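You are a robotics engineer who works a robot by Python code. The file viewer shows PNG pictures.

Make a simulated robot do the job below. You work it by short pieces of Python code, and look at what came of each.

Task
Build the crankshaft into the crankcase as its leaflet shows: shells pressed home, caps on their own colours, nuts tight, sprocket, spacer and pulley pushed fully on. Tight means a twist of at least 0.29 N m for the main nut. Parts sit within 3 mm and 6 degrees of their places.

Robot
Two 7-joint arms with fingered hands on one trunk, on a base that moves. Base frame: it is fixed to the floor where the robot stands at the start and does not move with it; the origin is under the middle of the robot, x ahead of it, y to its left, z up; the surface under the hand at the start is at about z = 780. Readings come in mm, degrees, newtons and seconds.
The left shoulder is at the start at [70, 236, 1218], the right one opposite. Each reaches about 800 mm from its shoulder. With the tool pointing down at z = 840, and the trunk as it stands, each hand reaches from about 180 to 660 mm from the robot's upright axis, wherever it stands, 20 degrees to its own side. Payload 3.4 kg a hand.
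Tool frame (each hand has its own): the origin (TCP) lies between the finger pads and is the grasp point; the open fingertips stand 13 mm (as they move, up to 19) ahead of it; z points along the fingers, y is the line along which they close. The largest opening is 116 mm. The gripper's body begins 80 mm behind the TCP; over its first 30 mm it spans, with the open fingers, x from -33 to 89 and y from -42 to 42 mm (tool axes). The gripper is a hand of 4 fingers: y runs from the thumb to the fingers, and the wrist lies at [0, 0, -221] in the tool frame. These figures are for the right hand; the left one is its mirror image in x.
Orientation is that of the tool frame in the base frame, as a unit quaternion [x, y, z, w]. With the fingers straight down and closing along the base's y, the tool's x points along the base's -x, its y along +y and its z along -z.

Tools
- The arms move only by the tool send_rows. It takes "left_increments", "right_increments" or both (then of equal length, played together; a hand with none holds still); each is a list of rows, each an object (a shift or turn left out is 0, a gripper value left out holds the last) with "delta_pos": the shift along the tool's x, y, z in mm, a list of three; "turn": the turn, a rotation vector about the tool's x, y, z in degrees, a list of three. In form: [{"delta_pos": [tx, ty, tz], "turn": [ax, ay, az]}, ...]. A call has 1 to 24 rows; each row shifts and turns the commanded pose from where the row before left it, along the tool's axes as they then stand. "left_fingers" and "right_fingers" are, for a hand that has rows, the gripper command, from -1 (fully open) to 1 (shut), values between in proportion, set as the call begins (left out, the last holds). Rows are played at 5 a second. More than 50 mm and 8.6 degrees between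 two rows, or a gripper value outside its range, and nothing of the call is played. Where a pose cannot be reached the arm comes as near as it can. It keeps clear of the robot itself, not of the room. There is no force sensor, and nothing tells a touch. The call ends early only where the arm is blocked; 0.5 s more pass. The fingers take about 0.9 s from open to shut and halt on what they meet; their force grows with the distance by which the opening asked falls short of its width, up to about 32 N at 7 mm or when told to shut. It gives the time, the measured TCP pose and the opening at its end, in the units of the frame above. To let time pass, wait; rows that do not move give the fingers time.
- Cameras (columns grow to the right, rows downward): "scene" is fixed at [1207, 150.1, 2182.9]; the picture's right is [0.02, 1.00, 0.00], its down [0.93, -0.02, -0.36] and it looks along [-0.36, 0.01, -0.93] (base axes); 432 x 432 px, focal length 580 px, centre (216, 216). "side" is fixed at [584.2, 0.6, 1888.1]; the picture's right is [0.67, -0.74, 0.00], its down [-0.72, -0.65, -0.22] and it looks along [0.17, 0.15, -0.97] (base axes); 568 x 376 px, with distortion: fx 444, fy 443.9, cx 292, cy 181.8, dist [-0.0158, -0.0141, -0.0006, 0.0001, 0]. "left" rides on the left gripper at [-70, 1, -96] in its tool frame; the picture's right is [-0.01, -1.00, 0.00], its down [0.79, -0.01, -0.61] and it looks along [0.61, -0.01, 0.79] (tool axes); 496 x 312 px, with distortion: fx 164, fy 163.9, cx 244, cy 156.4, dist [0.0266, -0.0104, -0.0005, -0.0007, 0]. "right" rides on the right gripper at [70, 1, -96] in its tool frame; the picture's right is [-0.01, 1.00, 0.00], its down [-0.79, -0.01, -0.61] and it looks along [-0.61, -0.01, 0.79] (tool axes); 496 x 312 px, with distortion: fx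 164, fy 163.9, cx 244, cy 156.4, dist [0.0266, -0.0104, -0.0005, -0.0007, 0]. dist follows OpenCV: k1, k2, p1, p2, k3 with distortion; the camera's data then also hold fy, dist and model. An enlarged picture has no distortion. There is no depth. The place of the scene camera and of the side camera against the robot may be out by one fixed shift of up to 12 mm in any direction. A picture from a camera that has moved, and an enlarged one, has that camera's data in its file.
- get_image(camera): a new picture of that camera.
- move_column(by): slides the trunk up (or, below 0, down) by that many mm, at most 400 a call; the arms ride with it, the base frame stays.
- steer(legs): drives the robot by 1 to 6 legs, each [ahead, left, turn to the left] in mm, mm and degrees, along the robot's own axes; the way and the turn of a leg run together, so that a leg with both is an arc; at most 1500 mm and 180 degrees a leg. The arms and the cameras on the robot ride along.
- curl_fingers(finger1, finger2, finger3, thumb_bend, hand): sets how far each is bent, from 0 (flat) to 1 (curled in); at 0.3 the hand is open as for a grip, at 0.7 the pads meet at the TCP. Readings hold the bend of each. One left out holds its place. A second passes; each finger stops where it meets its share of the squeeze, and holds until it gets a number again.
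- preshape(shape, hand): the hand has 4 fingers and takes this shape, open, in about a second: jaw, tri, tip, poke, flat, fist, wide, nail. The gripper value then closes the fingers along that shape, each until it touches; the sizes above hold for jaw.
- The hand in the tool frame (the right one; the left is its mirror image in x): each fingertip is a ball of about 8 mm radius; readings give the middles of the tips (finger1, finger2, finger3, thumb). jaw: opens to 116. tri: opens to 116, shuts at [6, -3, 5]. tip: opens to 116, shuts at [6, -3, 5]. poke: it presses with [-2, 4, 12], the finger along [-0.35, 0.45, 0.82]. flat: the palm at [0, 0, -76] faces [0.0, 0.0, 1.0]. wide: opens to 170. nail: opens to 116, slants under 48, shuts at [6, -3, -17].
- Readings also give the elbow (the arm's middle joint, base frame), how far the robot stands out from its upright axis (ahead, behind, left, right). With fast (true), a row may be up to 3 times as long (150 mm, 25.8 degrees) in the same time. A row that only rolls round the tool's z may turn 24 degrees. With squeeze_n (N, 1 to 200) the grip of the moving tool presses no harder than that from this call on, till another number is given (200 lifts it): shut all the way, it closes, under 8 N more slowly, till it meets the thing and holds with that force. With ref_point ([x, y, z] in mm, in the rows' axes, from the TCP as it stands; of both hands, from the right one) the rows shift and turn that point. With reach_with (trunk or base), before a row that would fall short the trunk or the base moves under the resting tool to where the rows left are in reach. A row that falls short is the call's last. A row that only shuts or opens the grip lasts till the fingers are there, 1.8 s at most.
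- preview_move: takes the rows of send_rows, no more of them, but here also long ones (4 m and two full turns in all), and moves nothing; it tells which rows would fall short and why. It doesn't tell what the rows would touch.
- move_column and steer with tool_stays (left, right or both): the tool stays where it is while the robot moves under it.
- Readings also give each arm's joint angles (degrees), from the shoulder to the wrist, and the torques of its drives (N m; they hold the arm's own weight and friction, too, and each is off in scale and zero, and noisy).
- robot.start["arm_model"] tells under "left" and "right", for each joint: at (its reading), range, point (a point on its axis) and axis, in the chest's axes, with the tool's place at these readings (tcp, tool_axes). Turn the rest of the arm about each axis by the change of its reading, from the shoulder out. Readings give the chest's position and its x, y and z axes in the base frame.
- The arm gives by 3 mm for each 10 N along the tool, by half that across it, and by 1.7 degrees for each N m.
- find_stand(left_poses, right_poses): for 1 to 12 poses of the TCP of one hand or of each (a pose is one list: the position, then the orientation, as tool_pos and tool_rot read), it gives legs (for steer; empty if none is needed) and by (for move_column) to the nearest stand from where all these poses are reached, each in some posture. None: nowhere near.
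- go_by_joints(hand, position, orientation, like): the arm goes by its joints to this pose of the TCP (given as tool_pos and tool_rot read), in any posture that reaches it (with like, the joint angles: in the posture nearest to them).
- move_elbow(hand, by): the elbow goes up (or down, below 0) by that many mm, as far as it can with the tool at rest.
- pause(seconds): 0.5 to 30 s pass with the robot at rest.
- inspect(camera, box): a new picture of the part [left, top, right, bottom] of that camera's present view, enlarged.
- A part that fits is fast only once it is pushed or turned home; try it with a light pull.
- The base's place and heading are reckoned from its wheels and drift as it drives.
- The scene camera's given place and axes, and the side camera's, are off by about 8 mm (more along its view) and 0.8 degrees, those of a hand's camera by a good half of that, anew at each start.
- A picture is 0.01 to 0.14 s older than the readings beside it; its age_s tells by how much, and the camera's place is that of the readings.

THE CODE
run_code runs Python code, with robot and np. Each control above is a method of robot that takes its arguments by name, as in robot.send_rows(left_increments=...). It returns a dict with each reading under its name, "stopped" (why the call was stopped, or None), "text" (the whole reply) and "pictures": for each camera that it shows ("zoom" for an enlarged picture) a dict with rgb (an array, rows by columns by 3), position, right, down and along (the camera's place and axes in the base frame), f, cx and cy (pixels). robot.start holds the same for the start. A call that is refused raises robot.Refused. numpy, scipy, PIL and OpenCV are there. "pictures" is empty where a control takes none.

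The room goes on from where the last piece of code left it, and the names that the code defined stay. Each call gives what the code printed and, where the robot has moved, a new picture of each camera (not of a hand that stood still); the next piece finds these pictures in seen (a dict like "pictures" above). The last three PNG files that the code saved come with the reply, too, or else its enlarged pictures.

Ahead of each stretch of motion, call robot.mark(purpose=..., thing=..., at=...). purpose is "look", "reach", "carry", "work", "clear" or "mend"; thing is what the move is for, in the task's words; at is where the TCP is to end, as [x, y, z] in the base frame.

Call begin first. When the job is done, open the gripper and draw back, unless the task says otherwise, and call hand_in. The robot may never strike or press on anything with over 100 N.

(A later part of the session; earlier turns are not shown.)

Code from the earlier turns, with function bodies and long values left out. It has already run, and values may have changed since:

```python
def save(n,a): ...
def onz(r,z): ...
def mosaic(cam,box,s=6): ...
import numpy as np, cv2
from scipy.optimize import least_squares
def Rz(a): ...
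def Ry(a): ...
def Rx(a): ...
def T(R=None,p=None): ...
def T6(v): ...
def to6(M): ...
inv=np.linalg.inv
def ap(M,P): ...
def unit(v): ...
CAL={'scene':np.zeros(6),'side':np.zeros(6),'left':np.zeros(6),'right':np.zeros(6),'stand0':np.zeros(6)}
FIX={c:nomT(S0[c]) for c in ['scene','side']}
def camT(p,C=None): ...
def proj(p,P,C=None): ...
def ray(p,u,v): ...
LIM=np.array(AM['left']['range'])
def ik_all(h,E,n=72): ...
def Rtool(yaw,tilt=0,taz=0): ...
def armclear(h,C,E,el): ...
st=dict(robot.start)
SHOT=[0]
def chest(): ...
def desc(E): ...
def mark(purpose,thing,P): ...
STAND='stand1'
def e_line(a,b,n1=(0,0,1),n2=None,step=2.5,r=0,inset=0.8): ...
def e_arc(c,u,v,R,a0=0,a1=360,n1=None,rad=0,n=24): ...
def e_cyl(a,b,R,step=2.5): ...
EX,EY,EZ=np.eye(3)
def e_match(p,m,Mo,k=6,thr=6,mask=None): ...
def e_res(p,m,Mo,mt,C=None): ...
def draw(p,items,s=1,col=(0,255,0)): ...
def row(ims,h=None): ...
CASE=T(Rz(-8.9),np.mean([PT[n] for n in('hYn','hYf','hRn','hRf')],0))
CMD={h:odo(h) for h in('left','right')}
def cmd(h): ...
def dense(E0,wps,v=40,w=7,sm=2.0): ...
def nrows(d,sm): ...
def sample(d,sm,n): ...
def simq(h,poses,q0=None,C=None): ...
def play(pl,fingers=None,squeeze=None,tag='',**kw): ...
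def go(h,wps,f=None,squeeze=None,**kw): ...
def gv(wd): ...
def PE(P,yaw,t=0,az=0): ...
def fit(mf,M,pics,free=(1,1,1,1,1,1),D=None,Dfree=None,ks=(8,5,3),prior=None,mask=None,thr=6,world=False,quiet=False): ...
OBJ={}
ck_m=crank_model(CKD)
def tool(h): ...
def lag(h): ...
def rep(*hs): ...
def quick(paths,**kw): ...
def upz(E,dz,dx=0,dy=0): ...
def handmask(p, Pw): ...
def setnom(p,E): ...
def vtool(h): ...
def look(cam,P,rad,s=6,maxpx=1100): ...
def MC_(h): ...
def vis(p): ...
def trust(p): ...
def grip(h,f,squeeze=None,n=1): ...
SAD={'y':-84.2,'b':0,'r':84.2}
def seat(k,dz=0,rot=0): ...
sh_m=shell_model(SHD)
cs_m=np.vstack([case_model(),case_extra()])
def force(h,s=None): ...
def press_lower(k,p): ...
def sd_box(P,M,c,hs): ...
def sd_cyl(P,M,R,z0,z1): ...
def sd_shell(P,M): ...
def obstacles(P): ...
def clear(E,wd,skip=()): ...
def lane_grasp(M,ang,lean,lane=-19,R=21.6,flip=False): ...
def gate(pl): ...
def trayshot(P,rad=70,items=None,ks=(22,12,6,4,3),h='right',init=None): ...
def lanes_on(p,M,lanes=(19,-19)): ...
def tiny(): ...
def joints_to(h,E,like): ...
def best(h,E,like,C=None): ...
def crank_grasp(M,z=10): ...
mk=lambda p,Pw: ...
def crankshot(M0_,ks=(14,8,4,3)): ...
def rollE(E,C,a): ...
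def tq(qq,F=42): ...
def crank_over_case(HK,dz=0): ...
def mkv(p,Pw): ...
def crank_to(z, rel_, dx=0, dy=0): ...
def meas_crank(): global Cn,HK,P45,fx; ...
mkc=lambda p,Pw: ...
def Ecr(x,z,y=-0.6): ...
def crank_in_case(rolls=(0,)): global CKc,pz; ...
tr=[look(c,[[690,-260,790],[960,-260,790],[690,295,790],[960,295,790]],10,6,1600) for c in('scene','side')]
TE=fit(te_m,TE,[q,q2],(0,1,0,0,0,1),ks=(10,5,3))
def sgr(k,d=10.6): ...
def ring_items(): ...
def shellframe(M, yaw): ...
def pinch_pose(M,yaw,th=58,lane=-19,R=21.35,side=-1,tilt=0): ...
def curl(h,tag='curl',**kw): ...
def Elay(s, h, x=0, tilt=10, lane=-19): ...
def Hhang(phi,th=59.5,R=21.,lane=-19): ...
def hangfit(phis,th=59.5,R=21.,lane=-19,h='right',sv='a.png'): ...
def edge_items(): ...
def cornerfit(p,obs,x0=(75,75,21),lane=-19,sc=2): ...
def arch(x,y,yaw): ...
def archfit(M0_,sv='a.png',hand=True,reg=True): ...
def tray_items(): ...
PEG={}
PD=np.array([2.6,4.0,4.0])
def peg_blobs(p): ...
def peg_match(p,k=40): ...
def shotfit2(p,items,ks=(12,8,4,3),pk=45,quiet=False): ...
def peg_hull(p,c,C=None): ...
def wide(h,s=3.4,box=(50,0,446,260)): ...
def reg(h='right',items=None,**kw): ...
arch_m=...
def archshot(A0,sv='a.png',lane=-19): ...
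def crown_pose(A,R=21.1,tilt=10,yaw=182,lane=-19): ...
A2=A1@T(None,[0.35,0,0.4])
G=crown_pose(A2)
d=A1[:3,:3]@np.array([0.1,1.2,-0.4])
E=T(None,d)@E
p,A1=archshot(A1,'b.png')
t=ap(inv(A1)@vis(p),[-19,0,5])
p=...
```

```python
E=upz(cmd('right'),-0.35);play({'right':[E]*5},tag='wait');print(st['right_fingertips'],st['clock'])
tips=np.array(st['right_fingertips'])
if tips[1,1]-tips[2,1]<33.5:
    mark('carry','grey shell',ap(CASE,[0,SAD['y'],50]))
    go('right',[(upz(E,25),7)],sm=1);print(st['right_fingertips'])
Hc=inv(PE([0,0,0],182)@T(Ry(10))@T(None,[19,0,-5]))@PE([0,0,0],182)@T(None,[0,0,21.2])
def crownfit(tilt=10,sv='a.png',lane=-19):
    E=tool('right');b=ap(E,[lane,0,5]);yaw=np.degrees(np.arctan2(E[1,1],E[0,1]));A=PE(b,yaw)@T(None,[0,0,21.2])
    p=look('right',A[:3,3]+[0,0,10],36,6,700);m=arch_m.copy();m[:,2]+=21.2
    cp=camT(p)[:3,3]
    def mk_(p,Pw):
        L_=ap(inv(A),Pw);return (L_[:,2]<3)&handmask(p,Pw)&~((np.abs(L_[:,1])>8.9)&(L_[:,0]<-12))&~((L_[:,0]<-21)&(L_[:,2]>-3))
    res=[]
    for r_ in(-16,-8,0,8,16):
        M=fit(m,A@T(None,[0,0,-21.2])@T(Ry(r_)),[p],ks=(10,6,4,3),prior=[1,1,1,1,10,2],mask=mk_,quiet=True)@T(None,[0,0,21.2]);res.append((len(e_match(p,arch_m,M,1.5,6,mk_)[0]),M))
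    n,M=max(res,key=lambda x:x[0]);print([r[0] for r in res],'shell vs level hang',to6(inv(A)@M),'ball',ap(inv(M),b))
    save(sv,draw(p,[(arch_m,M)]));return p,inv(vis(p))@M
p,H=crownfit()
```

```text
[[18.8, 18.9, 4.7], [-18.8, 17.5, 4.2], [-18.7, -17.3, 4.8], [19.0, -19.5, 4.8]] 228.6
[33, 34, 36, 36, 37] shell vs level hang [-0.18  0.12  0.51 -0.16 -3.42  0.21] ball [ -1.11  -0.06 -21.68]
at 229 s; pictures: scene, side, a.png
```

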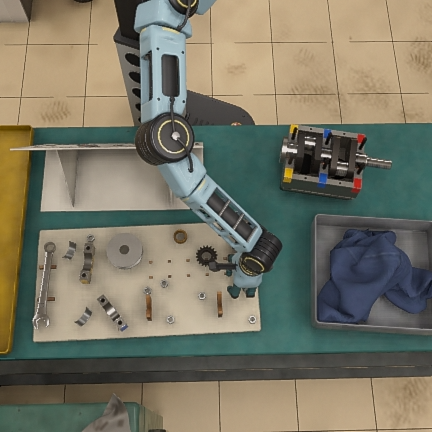

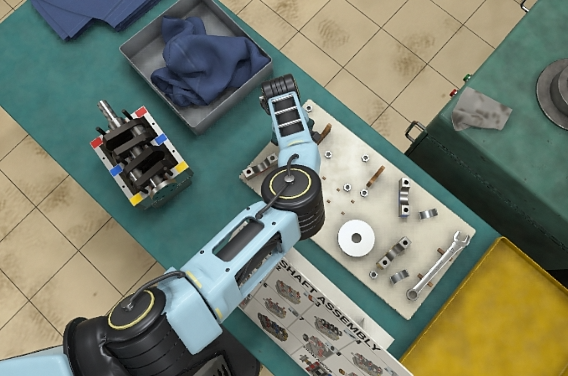

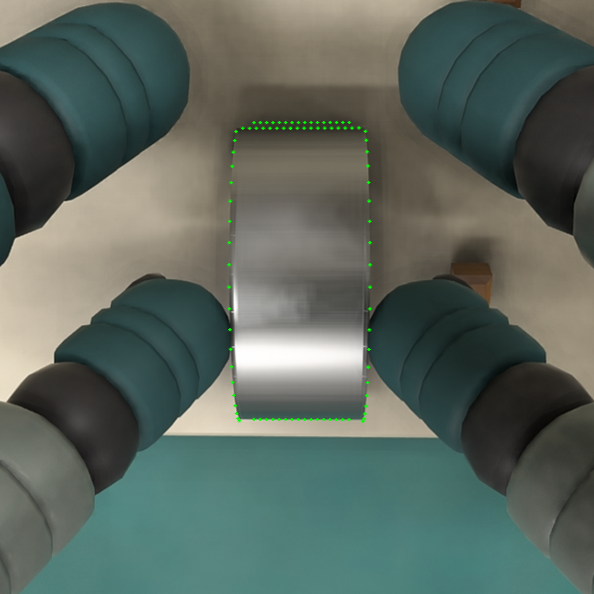

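```python
r=robot.get_image(camera='right');print({k:v for k,v in r.items() if k in('clock','right_fingertips','right_bend','right_grip_width')},list(r)[:8]);tiny()
```

```text
{} ['stopped', 'text', 'taken', 'pictures']
at 229 s; pictures: z.png
```

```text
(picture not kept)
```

```python
mark('carry','grey shell',ap(CASE,[0,SAD['y'],50]))
go('right',[(upz(E,.1),.05),(upz(E,25),7)],sm=1,squeeze=2.5);print(st['right_fingertips'])
p,H=crownfit()
```

```text
[[18.8, 18.9, 4.7], [-18.8, 17.5, 4.2], [-19.0, -15.3, 5.4], [19.0, -19.5, 4.8]]
[33, 33, 33, 50, 50] shell vs level hang [ 1.33 -0.21  1.04  0.3   1.52  1.34] ball [ -0.74   0.12 -22.27]
at 230 s; pictures: scene, right, side, a.png
```

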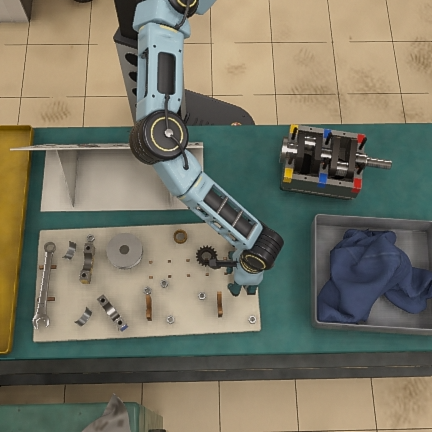

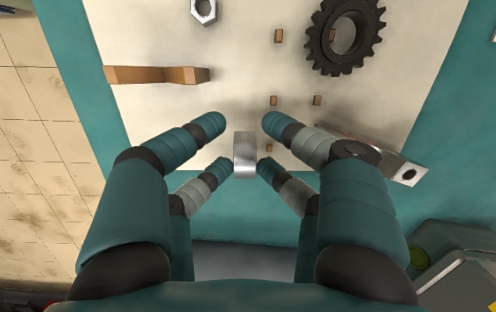

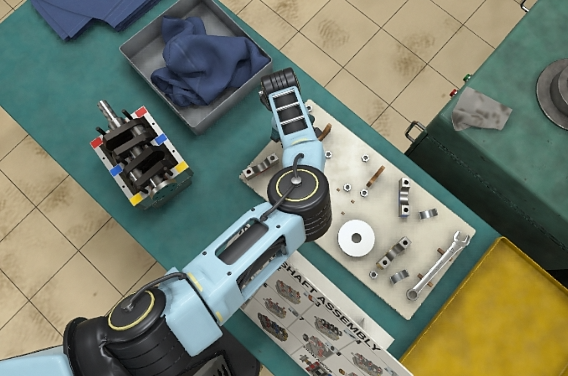

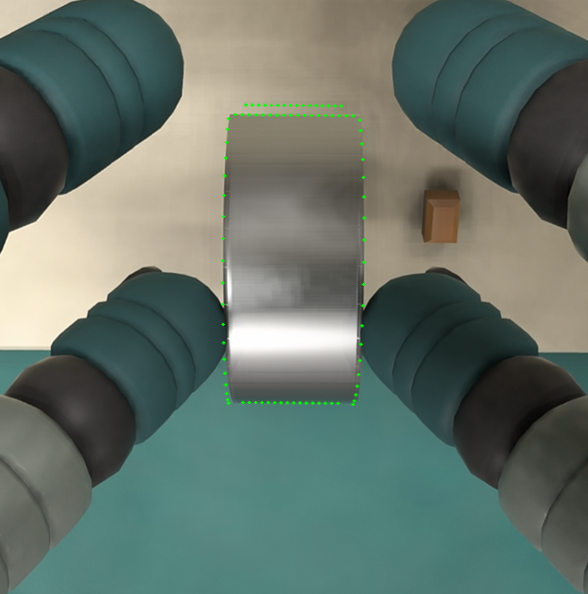

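```python
def Ecrown(k,z,dx=0,dy=0,tilt=10,lane=-19): return CASE@T(Rtool(270),[dx,SAD[k]+dy,z])@T(Ry(tilt))@T(None,[-lane,0,-5])
E0=cmd('right');G=Ecrown('y',57);print(desc(G))
pl=quick({'right':[(upz(E0,45,-10,5),16),(PE([720,320,975],215,10,305),30),(Ecrown('y',98,25),30),(Ecrown('y',88),16),(G,12)]},sm=2.5,w=6);assert gate(pl)
play(pl,tag='carry g3');rep('right');print(st['right_fingertips'])
def case_items(): return [(cs_m,CASE)]
CKF=CASE@T(None,[0,-.7,-.6])
def cshot(k,sv='a.png',items=None,h='right',rad=95):
    p=look(h,ap(CASE,[[-70,SAD[k]-rad,0],[70,SAD[k]-rad,0],[-70,SAD[k]+rad,0],[70,SAD[k]+rad,0]]),12,5,1400)
    it=items or [(cs_m,CASE),(ck_m,CASE@T(None,[0,-.7,-.6]))]
    shotfit2(p,it,pk=0);print(desc(vis(p)),'| read',desc(tool(h)),'| cmd',desc(cmd(h)))
    if sv: im=draw(p,it);save(sv,cv2.resize(im,None,fx=.7,fy=.7))
    return p
P50=cshot('y');print('ball',ap(inv(seat('y'))@vis(P50),[-19,0,5]))
p,H=crownfit(sv='b.png');print('shell',to6(inv(seat('y')@T(Rx(180)))@vis(P50)@H))
```

```text
[551.3  376.33 965.31] yaw 259.8 tilt 10.0 az -10
right 23 rows; min leaf 162 max err 0.0 end [  53   64  -70  123 -118   94   45] [ 666.  121. 1211.] margin [108  65  77  19  46  18 111]
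right [550.91 377.67 965.35] yaw 259.8 tilt 10.1 az -12 w 23.3 q [  55   64  -72  123 -117   94   46] elbow [ 665.  121. 1211.] leaf 162 lag [-0.61 -1.25 -0.15 -0.38  0.14 -0.03] t 235.4 cz 1288.0
[[18.8, 18.9, 4.7], [-19.5, 17.1, 4.6], [-19.0, -15.3, 5.4], [19.0, -19.5, 4.8]]
shot [-1.2  -0.24 -0.72 -0.02 -0.01 -0.04] 239 0.21 pegs [] []
[549.66 378.14 965.84] yaw 259.8 tilt 10.1 az -12 | read [550.91 377.67 965.35] yaw 259.8 tilt 10.1 az -12 | cmd [551.3  376.33 965.31] yaw 259.8 tilt 10.0 az -10
ball [-1.92  1.44 57.5 ]
[20, 13, 31, 44, 24] shell vs level hang [ 1.85 -0.01  1.38  0.03  5.24  0.03] ball [  0.22   0.   -22.66]
shell [  1.24  -1.22 -34.42   0.03   5.24   0.06]
at 235 s; pictures: scene, right, side, a.png, b.png
```

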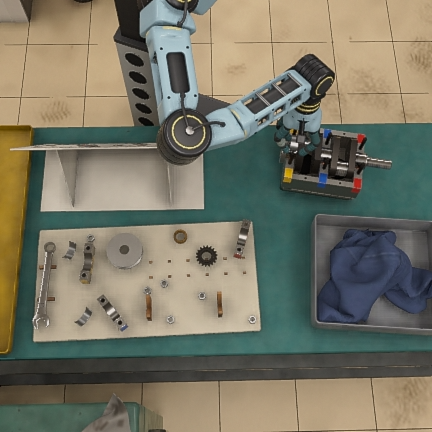

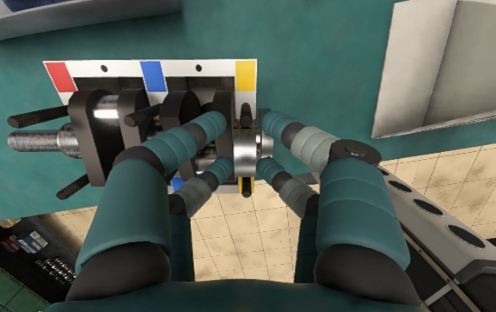

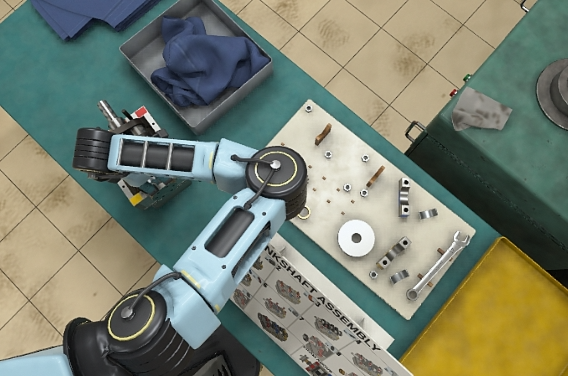

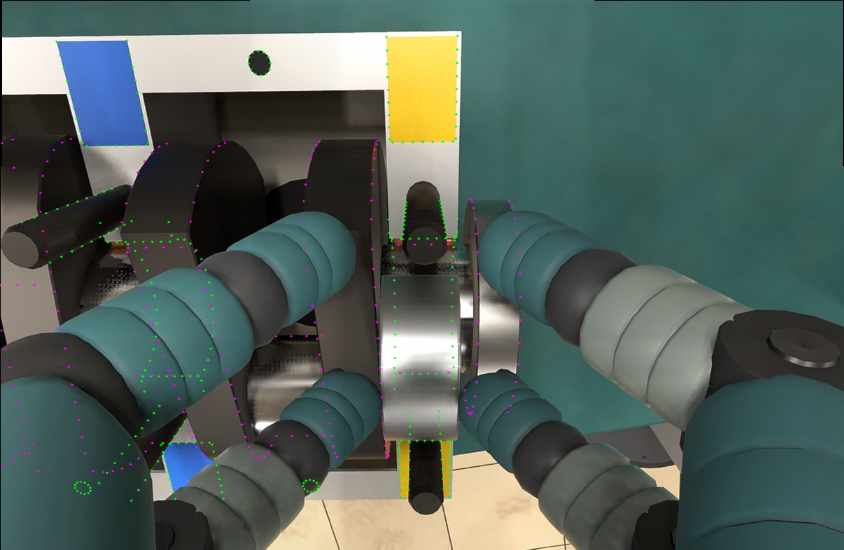

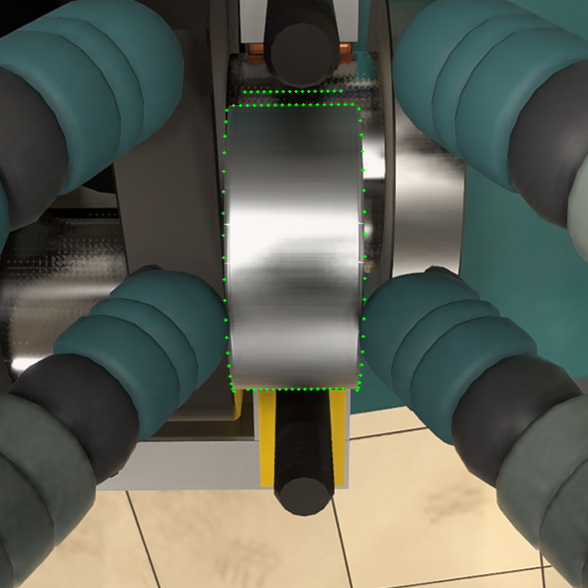

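```python
trust(P50)
G=Ecrown('y',42.6,-1.3,0.1)
go('right',[(upz(G,10),5),(G,5)],sm=.7)
P51=cshot('y',None);print('ball',ap(inv(seat('y'))@vis(P51),[-19,0,5]),force('right'))
p,H=crownfit(sv='b.png');print('shell',to6(inv(seat('y')@T(Rx(180)))@vis(P51)@H))
```

```text
shot [-0.5  -0.6  -1.11 -0.04 -0.04  0.  ] 232 0.21 pegs [] []
[549.38 376.14 951.89] yaw 259.8 tilt 10.0 az -10 | read [549.95 375.43 950.89] yaw 259.8 tilt 10.0 az -10 | cmd [550.04 376.66 950.91] yaw 259.8 tilt 10.0 az -10
ball [-1.86 -0.52 43.59] [-0.77 -0.9   0.06 -0.16  0.24 -0.01]
[24, 34, 41, 35, 24] shell vs level hang [ 1.93 -0.51  1.69  0.29 15.87  0.14] ball [  4.41   0.39 -22.55]
shell [  0.76   0.61 -19.68   0.29  15.87   0.13]
at 237 s; pictures: scene, right, side, b.png
```

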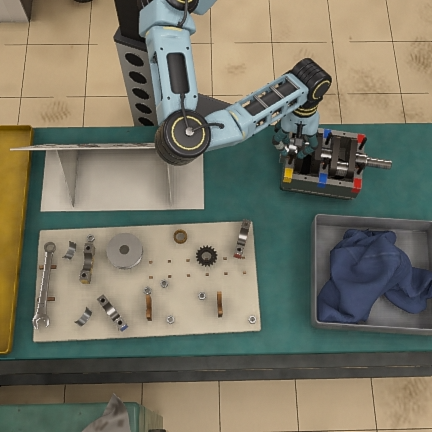

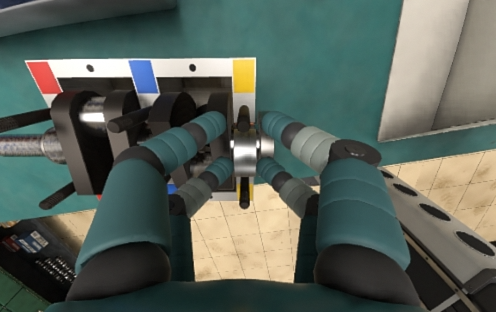

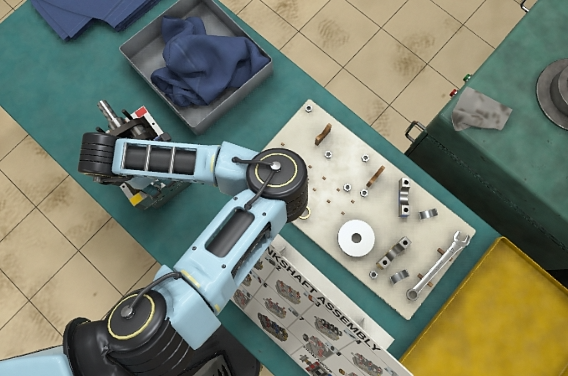

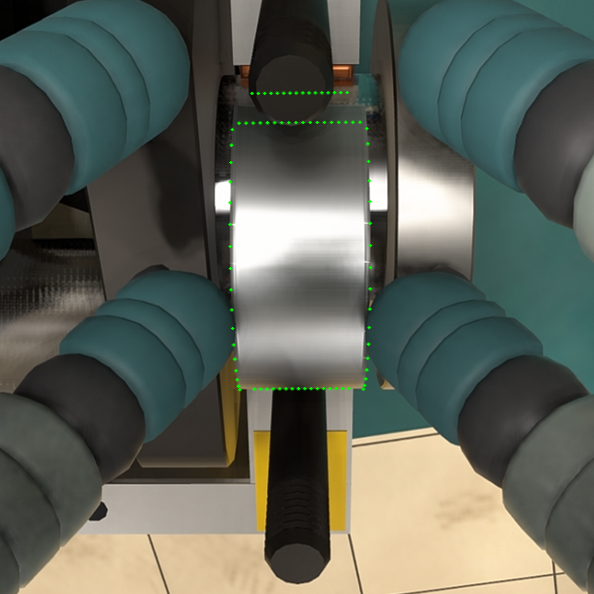

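```python
grip('right',gv(26),30,n=1);print(st['right_fingertips'])
def upper(k): return seat(k,-.5)@T(Rx(180))
def upperfit(k,hand=True,sv='b.png'):
    P=cshot(k,None) if hand else None
    ps=[look(c,ap(seat(k),[0,0,12]),36) for c in('scene','side')]+([look('right',ap(seat(k),[0,0,12]),36,6,700)] if hand else [])
    U0=upper(k)
    def mk_(p,Pw): return (ap(inv(U0),Pw)[:,2]<-4)&handmask(p,Pw)
    M=fit(arch_m,U0,ps[::2],(1,1,1,0,0,1),ks=(8,5,3),prior=[1,2,2,1,3,2],mask=mk_);print('shell',to6(inv(seat(k))@M@T(Rx(180))))
    save(sv,row([draw(q,[(arch_m,M)],3 if q['cam'] in FIX else 1) for q in ps],560));return M
upperfit('y');
```

```text
[[19.0, 21.2, 4.8], [-19.2, 21.9, 4.9], [-19.7, -21.0, 4.2], [18.9, -21.4, 5.0]]
shot [-0.53 -0.6  -1.05 -0.1  -0.02 -0.01] 247 0.2 pegs [] []
[549.25 376.3  951.89] yaw 259.8 tilt 10.0 az -10 | read [549.84 375.59 950.94] yaw 259.8 tilt 10.0 az -9 | cmd [550.04 376.66 950.91] yaw 259.8 tilt 10.0 az -10
  fit [ 2.73 -0.78 -5.07  0.69] sd [0.3  0.11 0.6  0.34] n [32, 23] med [0.48, 0.44]
shell [ 2.73  0.78  4.57 -0.   -0.   -0.69]
at 237 s; pictures: scene, right, side, b.png
```

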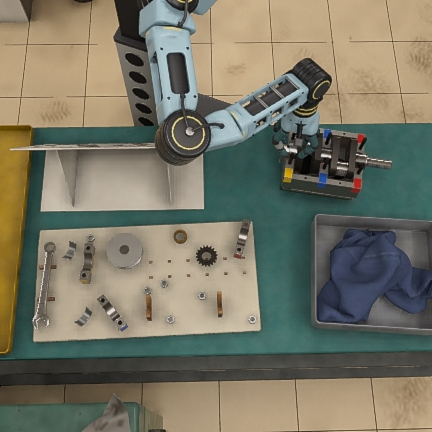

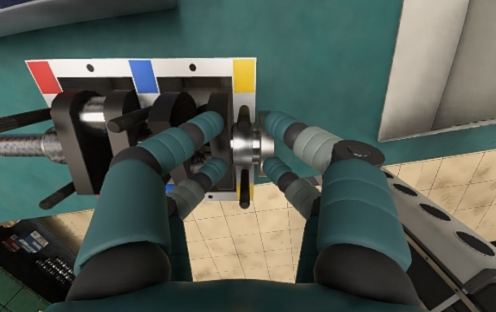

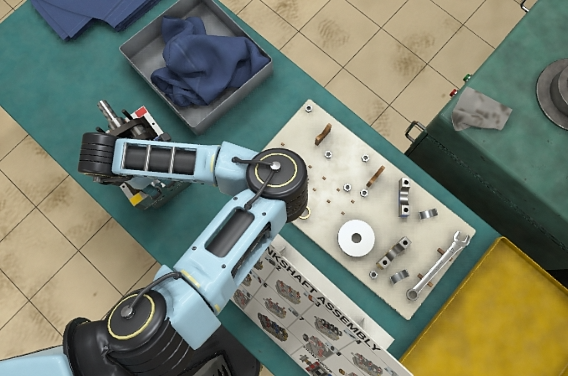

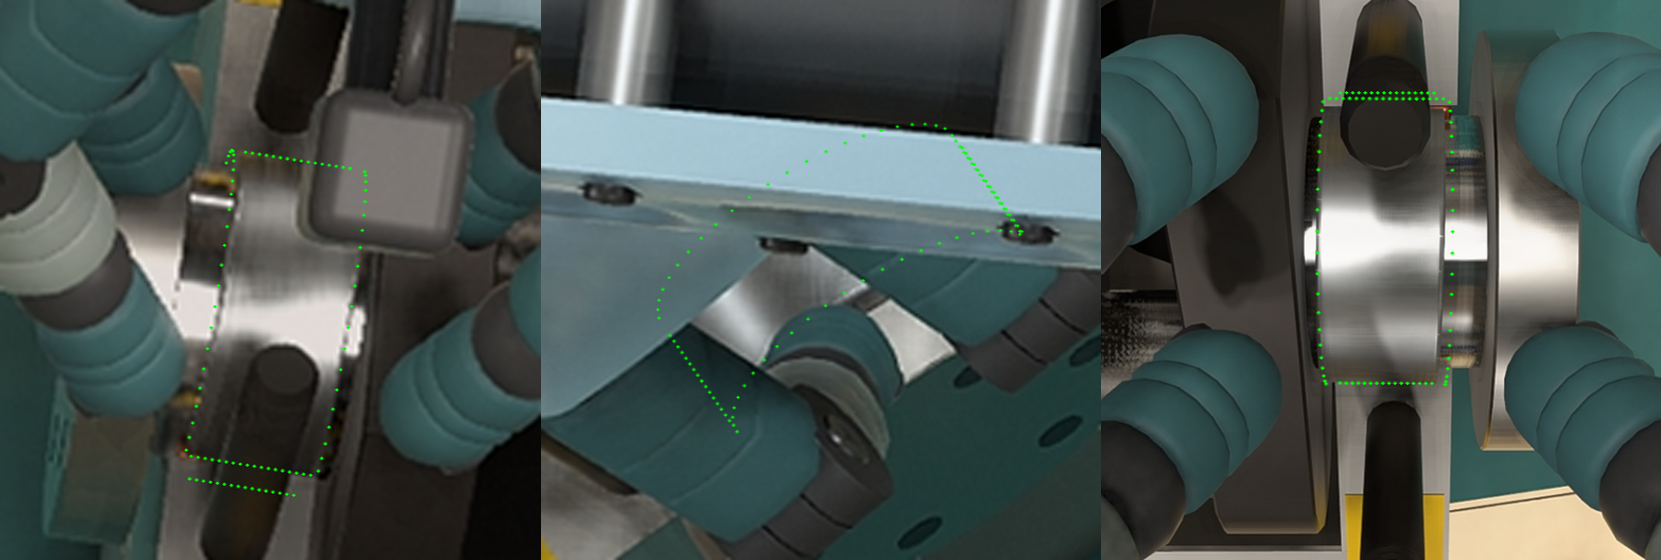

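```python
def upperfit(k,hand=True,sv='b.png',reg_=True):
    P=cshot(k,None) if hand and reg_ else None
    ps=[look('scene',ap(seat(k),[0,0,12]),36)]+[look('right' if hand else 'side',ap(seat(k),[0,0,12]),36,6,700)]
    U0=upper(k)
    def mk_(p,Pw): return (ap(inv(U0),Pw)[:,2]<-3)&handmask(p,Pw)
    res=[]
    for dy in(-2,0,2):
        M=fit(arch_m,U0@T(None,[0,dy,-1]),ps,(0,1,1,0,0,1),ks=(6,4,3),prior=[1,2,1,1,3,1],mask=mk_,quiet=True);res.append((sum(len(e_match(q,arch_m,M,1.,6,mk_)[0]) for q in ps),M))
    n,M=max(res,key=lambda x:x[0]);print([r[0] for r in res],'shell',to6(inv(seat(k))@M@T(Rx(180))))
    save(sv,row([draw(q,[(arch_m,M)],3 if q['cam'] in FIX else 1) for q in ps],640));return M
upperfit('y',reg_=False)
# grasp options for the other two shells
for k in('g1','g2'):
    M=OBJ[k+'_']
    for yaw in(250 if k=='g1' else 234,70 if k=='g1' else 54):
        for lane in(-19,19):
            for side in(-1,1):
                for tilt in(0,15,30):
                    t_=tilt*(1 if lane<0 else -1)
                    G=pinch_pose(M,yaw,58,lane,side=side,tilt=t_);c=clear(G,22,skip=(k,))
                    if min(v for kk,v in c.items() if kk!='tray')>0: print(k,yaw,'lane',lane,'side',side,'tilt',t_,c)
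```

```text
[42, 29, 20] shell [ 0.    1.77 -2.59 -0.   -0.   -1.98]
g2 234 lane -19 side -1 tilt 0 {'tray': 1.1, 'bcap': 11.8, 'ycap': 40.3}
g2 234 lane -19 side -1 tilt 15 {'tray': 0.4, 'bcap': 4.1, 'ycap': 30.5}
g2 234 lane -19 side 1 tilt 0 {'tray': 1.1, 'spanner': 29.2, 'bcap': 45.8}
g2 234 lane -19 side 1 tilt 15 {'tray': 0.4, 'spanner': 35.1, 'bcap': 35.5}
g2 234 lane -19 side 1 tilt 30 {'tray': 0.4, 'bcap': 23.8, 'spanner': 41.1}
g2 234 lane 19 side 1 tilt 0 {'tray': 1.1, 'bcap': 10.1, 'ycap': 38.7}
g2 234 lane 19 side 1 tilt -15 {'tray': 0.4, 'bcap': 16.8, 'spanner': 41.6}
g2 234 lane 19 side 1 tilt -30 {'tray': 0.4, 'bcap': 19.9, 'spanner': 35.3}
g2 54 lane -19 side -1 tilt 0 {'tray': 1.1, 'bcap': 10.1, 'ycap': 38.7}
g2 54 lane -19 side -1 tilt 15 {'tray': 0.4, 'bcap': 16.8, 'spanner': 41.6}
g2 54 lane -19 side -1 tilt 30 {'tray': 0.4, 'bcap': 19.9, 'spanner': 35.3}
g2 54 lane 19 side -1 tilt 0 {'tray': 1.1, 'spanner': 29.2, 'bcap': 45.8}
g2 54 lane 19 side -1 tilt -15 {'tray': 0.4, 'spanner': 35.1, 'bcap': 35.5}
g2 54 lane 19 side -1 tilt -30 {'tray': 0.4, 'bcap': 23.8, 'spanner': 41.1}
g2 54 lane 19 side 1 tilt 0 {'tray': 1.1, 'bcap': 11.8, 'ycap': 40.3}
g2 54 lane 19 side 1 tilt -15 {'tray': 0.4, 'bcap': 4.1, 'ycap': 30.5}
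at 237 s; pictures: b.png
```

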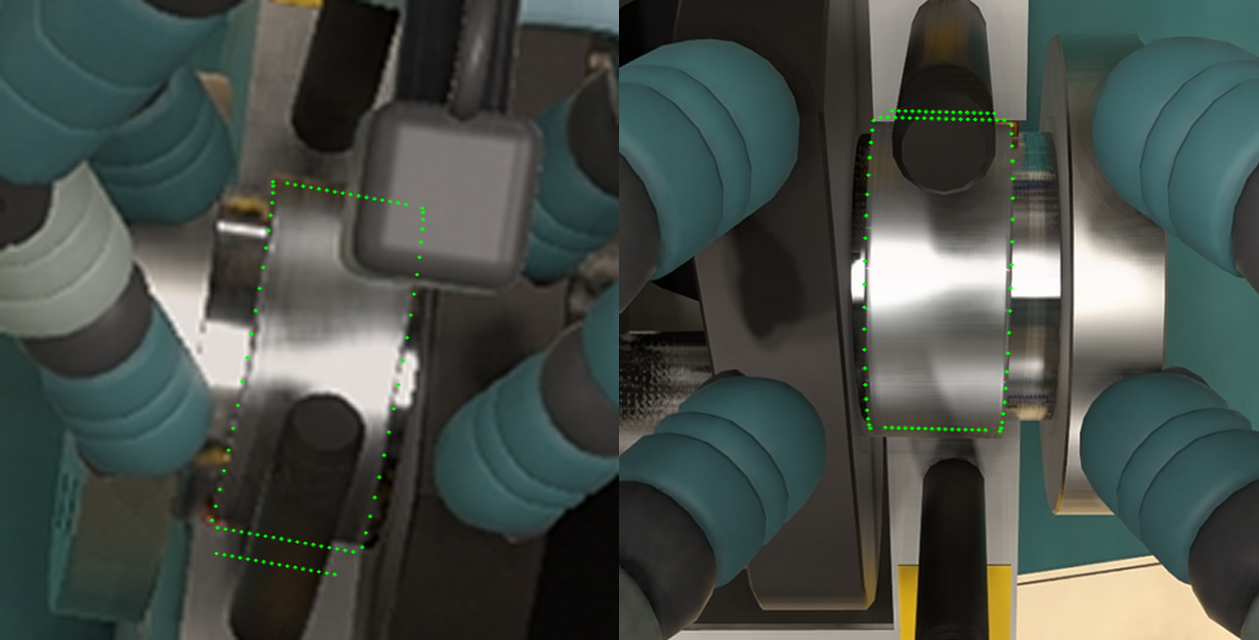

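```python
M=OBJ['g1_']
q=tr[0]
for nm,(u,v,z) in {'blkA0':(99,280,800),'blkA1':(200,276,800),'blkB0':(88,470,800),'blkB1':(191,467,800),'h0':(134,280,806),'h1':(168,278,806),'h2':(111,470,806),'h3':(147,470,806)}.items(): print(nm,onz(ray(q,u,v),z).round(1),end=' ')
print()
_obs=obstacles
def obstacles(P):
    d=_obs(P)
    d['spanner']=np.minimum.reduce([sd_box(P,T(Rz(-5.5),[830,-230.5,800]),[0,0,0],[90,7.5,6]),sd_cyl(P,T(None,[738,-227,790]),14,0,16),sd_cyl(P,T(None,[922,-240,790]),21,0,16),sd_box(P,T(Rz(2),[789.5,-230,795]),[0,0,0],[5,22,5]),sd_box(P,T(Rz(2),[869,-229,795]),[0,0,0],[5,22,5])])
    for y_ in(25.5,196): d['rest%d'%y_]=sd_box(P,T(Rz(1.8),[899.5 if y_>99 else 902,y_,790]),[0,0,22],[33,5.5,22])
    return d
for th in(58,64,70):
    for tilt in(0,10,20):
        G=pinch_pose(M,250,th,-19,side=1,tilt=tilt);print(th,tilt,clear(G,21.5,skip=('g1','tray')))
G=pinch_pose(M,250,62,-19,side=1,tilt=10);print(desc(G))
for dz in(0,60,110):
    C_=upz(chest(),dz);s=ik_all('right',inv(C_)@G,120)
    cl=[armclear('right',C_,G,x[7:]) for x in s];i=np.argsort(cl)[::-1][:1];print(dz,len(s),np.round(s[i]),np.round(np.array(cl)[i]))
pl=quick({'right':[(upz(cmd('right'),40),18),(PE([740,200,1010],250,10,-20),45),(PE([810,-100,960],250,10,-20),45),(upz(G,90),40),(upz(G,35),25)]})
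s=simq('right',pl['right']+[G]);print(np.round(s[-1][0]),s[-1][1],s[-1][3],[round(x[3]) for x in s])
```

```text
blkA0 [ 793.9 -244.8  800. ] blkA1 [ 792.9 -203.8  800. ] blkB0 [ 872.8 -242.3  800. ] blkB1 [ 872.4 -201.3  800. ] h0 [ 795.9 -228.8  806. ] h1 [ 795.3 -215.1  806. ] h2 [ 874.4 -231.4  806. ] h3 [ 874.7 -217.1  806. ] 
58 0 {'spanner': -2.4, 'ycap': 1.3, 'n0': 51.4}
58 10 {'ycap': -0.1, 'spanner': 1.4, 'n0': 49.9}
58 20 {'ycap': -2.0, 'spanner': 4.6, 'n0': 46.8}
64 0 {'spanner': -1.4, 'ycap': 2.6, 'n0': 52.8}
64 10 {'ycap': 1.3, 'spanner': 2.3, 'n0': 51.4}
64 20 {'ycap': -0.4, 'spanner': 6.2, 'n0': 48.6}
70 0 {'spanner': -0.6, 'ycap': 3.6, 'n0': 53.9}
70 10 {'ycap': 2.4, 'spanner': 3.1, 'n0': 52.8}
70 20 {'ycap': 0.8, 'spanner': 7.6, 'n0': 50.3}
[ 788.47 -185.53  810.51] yaw 250.1 tilt 10.0 az -20
0 142 [[ 101.   87.  141.   68. -111.  -30.   30.   68. -510.  -23.]] [132.]
60 187 [[   4.   77. -125.   52.   69.   30. -144.   56. -497.  -86.]] [127.]
110 265 [[ 165.  119.   81.   26. -134.  -31.   56.   23. -462. -150.]] [111.]
right 22 rows; min leaf 118 max err 0.0 end [  86  133 -138   75  -74   33  -66] [ 539. -144. 1279.] margin [ 84  10   9  14  46  20 106]
[  95.  131. -146.   68.  -74.   32.  -68.] [ 545.67 -137.36 1250.  ] 96.74935077763915 [158, 164, 173, 184, 171, 144, 127, 125, 131, 138, 146, 155, 163, 172, 181, 185, 180, 168, 150, 133, 122, 118, 97]
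at 237 s; pictures: none, as the robot has not moved
```

```python
print(onz(ray(q,160,158),806),onz(ray(q,108,600),806))
def obstacles(P):
    d=_obs(P)
    d['spanner']=np.minimum.reduce([sd_box(P,T(Rz(-1.6),[830,-223,803]),[0,0,0],[90,7.2,3]),sd_cyl(P,T(None,[743,-221,800]),14,0,7),sd_cyl(P,T(None,[928,-226,800]),21,0,7),sd_box(P,T(Rz(2),[793.4,-224.3,795]),[0,0,0],[5,21,5]),sd_box(P,T(Rz(2),[872.6,-221.8,795]),[0,0,0],[5,21,5])])
    for y_ in(25.5,196): d['rest%d'%y_]=sd_box(P,T(Rz(1.8),[899.5 if y_>99 else 902,y_,790]),[0,0,22],[33,5.5,22])
    return d
for th in(58,64,70,76):
    for tilt in(10,15,20):
        G=pinch_pose(M,250,th,-19,side=1,tilt=tilt);print(th,tilt,clear(G,21.5,skip=('g1','tray')))
def simpath(h,wps,E0,q0,C,v=40,w=7):
    d=dense(E0,wps,v,w);ps=sample(d,2,nrows(d,2));s=simq(h,ps,q0,C)
    print(len(ps),'leaf',round(min(x[3] for x in s)),'err',round(max(x[2] for x in s),1),'end',np.round(s[-1][0]).astype(int),np.round(s[-1][1]),'margin',np.round(np.min([np.minimum(x[0]-LIM[:,0],LIM[:,1]-x[0]) for x in s],0)).astype(int));return s[-1][0]
def Elay2(s,h,x=0,tilt=15,lane=-19): return TE@T(Rtool(360),[x,-s,h-10])@T(Ry(tilt))@T(None,[-lane,0,-5])
G=pinch_pose(M,250,68,-19,side=1,tilt=15)
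for dz in(0,60):
    C_=upz(chest(),dz);print('dz',dz)
    q1=simpath('right',[upz(cmd('right'),40),PE([740,200,1010],250,10,-20),PE([810,-100,960],250,15,-20),upz(G,90),G],cmd('right'),st['right_joint angles'],C_)
    q2=simpath('right',[upz(G,80),PE([830,100,900],310,12,40),Elay2(-27,80),Elay2(-27,40),Elay2(45,22)],G,q1,C_)
    q3=simpath('right',[upz(Elay2(45,22),60),PE([720,320,975],300,10,30),Ecrown('b',98),Ecrown('b',42)],Elay2(45,22),q2,C_)
```

```text
[ 743.84 -222.51  806.  ] [ 926.48 -228.14  806.  ]
58 10 {'spanner': -2.7, 'ycap': -0.1, 'n0': 49.9}
58 15 {'ycap': -1.0, 'spanner': -0.9, 'n0': 48.6}
58 20 {'ycap': -2.0, 'spanner': 1.6, 'n0': 46.8}
64 10 {'spanner': -2.1, 'ycap': 1.3, 'n0': 51.4}
64 15 {'spanner': 0.3, 'ycap': 0.6, 'n0': 50.3}
64 20 {'ycap': -0.4, 'spanner': 2.6, 'n0': 48.6}
70 10 {'spanner': -0.9, 'ycap': 2.4, 'n0': 52.8}
70 15 {'spanner': 1.2, 'ycap': 1.6, 'n0': 51.8}
70 20 {'ycap': 0.8, 'spanner': 3.7, 'n0': 50.3}
76 10 {'spanner': 0.4, 'ycap': 3.6, 'n0': 54.0}
76 15 {'spanner': 2.6, 'ycap': 2.9, 'n0': 53.1}
76 20 {'ycap': 2.0, 'spanner': 5.0, 'n0': 51.8}
dz 0
23 leaf 92 err 0.0 end [  90  131 -146   74  -80   23  -59] [ 544. -140. 1265.] margin [ 80   9   1  14  46  21 113]
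23 leaf 97 err 0.0 end [  60   78 -110   64  -52   34 -149] [ 671.   61. 1238.] margin [83 11  3 45 75 73 23]
20 leaf 177 err 0.0 end [  77   51  -95  102 -109   84   42] [ 654.  198. 1242.] margin [88 52 37 28 55 27 25]
dz 60
23 leaf 76 err 0.0 end [ 117  141 -146   60  -99   33  -65] [ 514. -130. 1235.] margin [ 53   6   0  19  39  28 107]
23 leaf 83 err 0.0 end [  55   64 -120   47  -24   31 -168] [ 662.  108. 1255.] margin [56  5  0 44 60 74  4]
20 leaf 181 err 0.0 end [  92   42 -126   95 -100   63   47] [ 637.  239. 1340.] margin [64 59  6 33 54 48  7]
at 237 s; pictures: none, as the robot has not moved
```

```python
trust(P51)
G=pinch_pose(OBJ['g1_'],250,64,-19,side=1,tilt=16)
pl=quick({'right':[(upz(cmd('right'),40),16),(PE([740,200,1010],250,12,-20),45),(PE([810,-100,960],250,16,-20),45),(upz(G,90),40),(upz(G,22),22)]});assert gate(pl)
mark('clear','grey shell',upz(cmd('right'),35)[:3,3]);play({'right':pl['right'][:3]},tag='up')
mark('reach','grey shell',G[:3,3]);play({'right':pl['right'][3:]},{'right':gv(22.5)},tag='to g1');rep('right')
P52=reg(ks=(18,10,6,4,3))
p=look('right',OBJ['g1_'][:3,3],40,6,700)
M=fit(sh_m,OBJ['g1_'],[p],(1,1,0,0,0,1),ks=(8,4,3),prior=[2,2,1,1,1,3]);print(to6(M))
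save('a.png',row([draw(P52,tray_items()),draw(p,[(sh_m,M)])],600));print(to6(inv(G)@vis(P52)))
```

```text
right 23 rows; min leaf 101 max err 0.0 end [  83  132 -142   79  -82   22  -55] [ 542. -143. 1286.] margin [ 87   9   5  14  46  20 117]
right [ 788.04 -186.94  833.33] yaw 250.0 tilt 15.8 az -19 w 21.4 q [  84  132 -142   78  -81   22  -57] elbow [ 541. -141. 1284.] leaf 100 lag [ 0.2   1.47  1.8   0.17 -0.23  0.14] t 243.5 cz 1288.4
shot [-1.36  1.43  0.91 -0.16  0.14 -0.02] 269 0.3 pegs ['g0'] [ 5.6 -2.5]
[ 786.56 -187.92  832.08] yaw 250.0 tilt 15.9 az -20 | read [ 788.04 -186.94  833.33] yaw 250.0 tilt 15.8 az -19 | cmd [ 787.89 -185.32  835.  ] yaw 250.1 tilt 16.0 az -20
  fit [-0.05  0.09 -0.12] sd [0.05 0.05 0.15] n [60] med [0.27]
[ 753.94 -172.97  812.31    0.1     0.52  -19.97]
[  4.91   2.9  -18.44   0.01  -0.09   0.12]
at 244 s; pictures: scene, right, side, a.png
```

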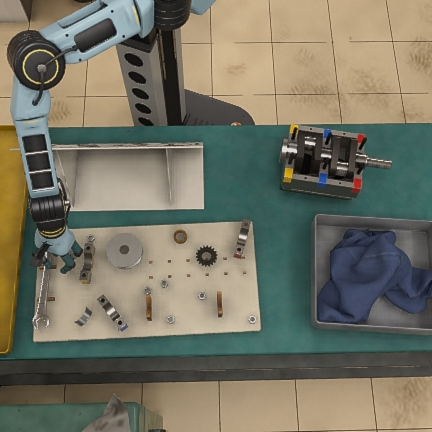

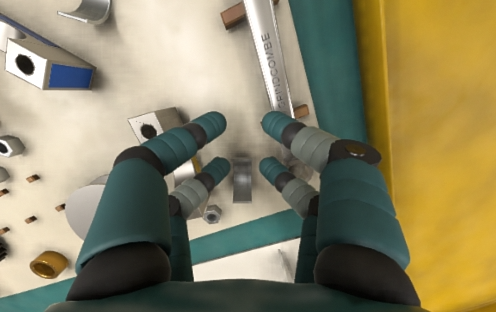

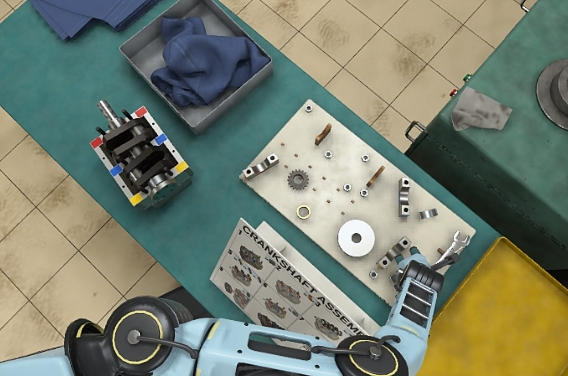

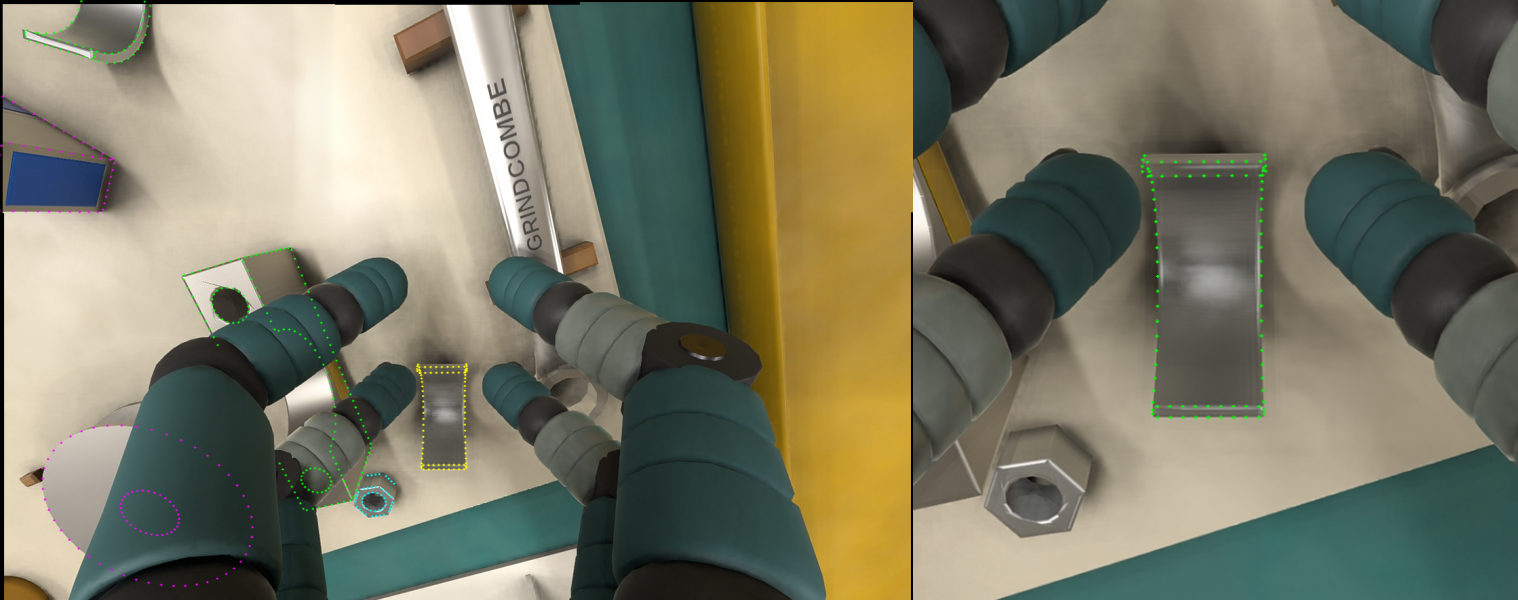

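```python
def trust(p,g=1.):
    h=p['cam'];CMD[h]=CMD[h]@T6(g*to6(inv(cmd(h))@vis(p)))
OBJ['g1_']=M;trust(P52,.72)
G=pinch_pose(M,250,64,-19,side=1,tilt=16,R=21.25)
go('right',[(upz(G,14),4),(G,6)],sm=.7,squeeze=2.5)
def pinchshot(k,lane=-19):
    P=reg();p=look('right',OBJ[k][:3,3],40,6,700)
    M=fit(sh_m,OBJ[k],[p],(1,1,0,0,0,1),ks=(6,4,3),prior=[2,2,1,1,1,3],quiet=True);lanes_on(p,M,(lane,));print(st['right_fingertips'],force('right'))
    save('a.png',draw(p,[(sh_m,M)]));return P,M
P53,M=pinchshot('g1_')
```

```text
shot [-0.06  1.54 -0.21 -0.13  0.14  0.03] 246 0.36 pegs [] []
[ 787.3  -185.01  810.81] yaw 250.0 tilt 15.8 az -20 | read [ 787.94 -183.6   810.63] yaw 250.0 tilt 15.7 az -19 | cmd [ 787.76 -185.26  813.04] yaw 250.0 tilt 16.0 az -20
[[ 18.66  -0.01 -11.33  21.83]]
[[18.5, 18.5, 5.3], [-19.1, 18.7, 5.8], [-18.8, -19.5, 5.1], [19.2, -18.7, 4.4]] [0.7  0.4  5.6  0.01 0.07 0.05]
at 245 s; pictures: scene, right, side, a.png
```

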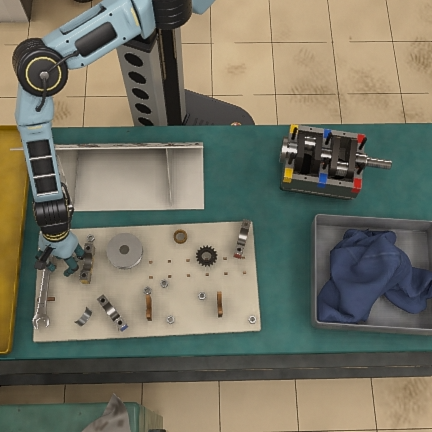

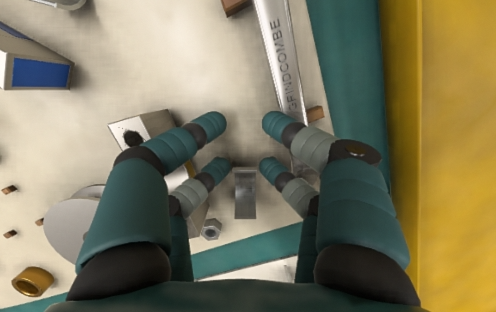

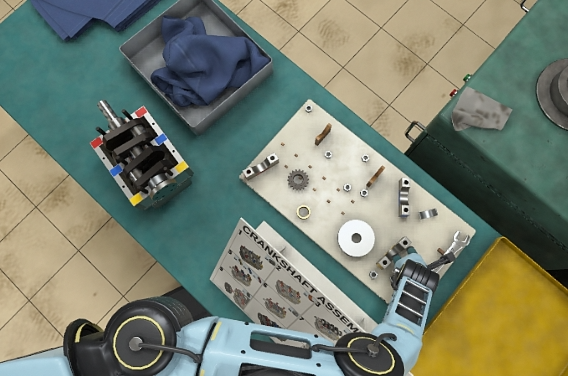

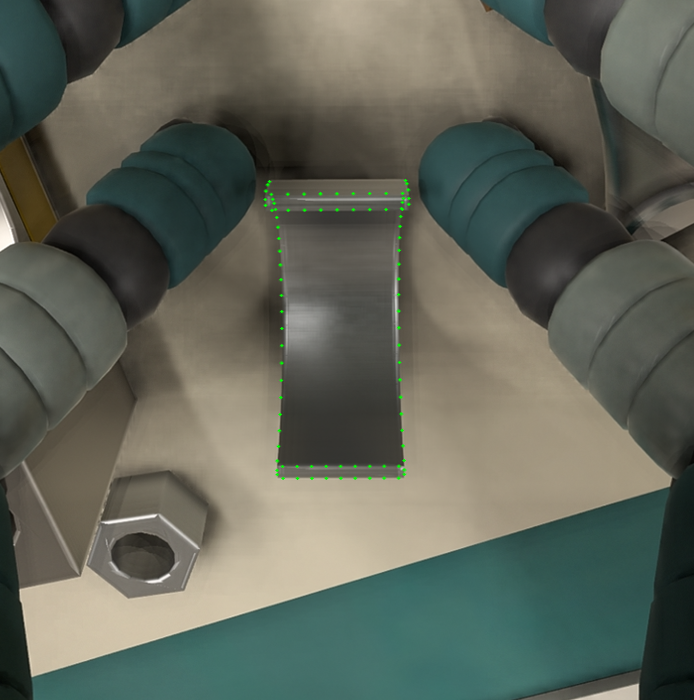

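```python
go('right',[(upz(cmd('right'),1.1),3)],sm=0,squeeze=2.5)
P53,M=pinchshot('g1_')
t=ap(inv(M)@vis(P53),[-19,0,5]);rad=np.hypot(t[0],t[2])
def pinchB(maxwait=3):
    curl('right',finger2=.7,finger3=.7)
    for i in range(maxwait):
        tp=np.array(st['right_fingertips']);w=tp[1,1]-tp[2,1];print('pinch',w.round(1),st['clock'])
        if w<33.6: break
        play({'right':[cmd('right')]*2},tag='wait')
if 20.75<rad<21.65:
    pinchB(2);E0=cmd('right');mark('carry','grey shell',Elay2(-27,46)[:3,3])
    go('right',[(upz(E0,34),9),(upz(E0,52),14)],sm=1.5);print(st['right_fingertips'])
    p=look('right',ap(tool('right'),[-22,0,20]),36,6,700);save('b.png',p['rgb'])
```

```text
shot [-0.3   1.69  0.02 -0.06  0.06 -0.02] 258 0.35 pegs [] []
[ 786.66 -184.84  811.67] yaw 250.0 tilt 15.8 az -20 | read [ 787.51 -183.36  811.78] yaw 250.0 tilt 15.8 az -19 | cmd [ 787.76 -185.26  814.14] yaw 250.0 tilt 16.0 az -20
[[ 17.93  -0.02 -10.47  20.76]]
[[18.5, 18.5, 5.3], [-19.1, 18.7, 5.8], [-18.8, -19.5, 5.1], [19.2, -18.7, 4.4]] [ 0.09 -0.46 -2.06 -0.05  0.03  0.03]
pinch 35.0 247.1
pinch 33.6 247.6
[[18.5, 18.5, 5.3], [-18.4, 18.1, 5.8], [-19.3, -15.5, 4.7], [19.2, -18.7, 4.4]]
at 250 s; pictures: scene, right, side, a.png, b.png
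```

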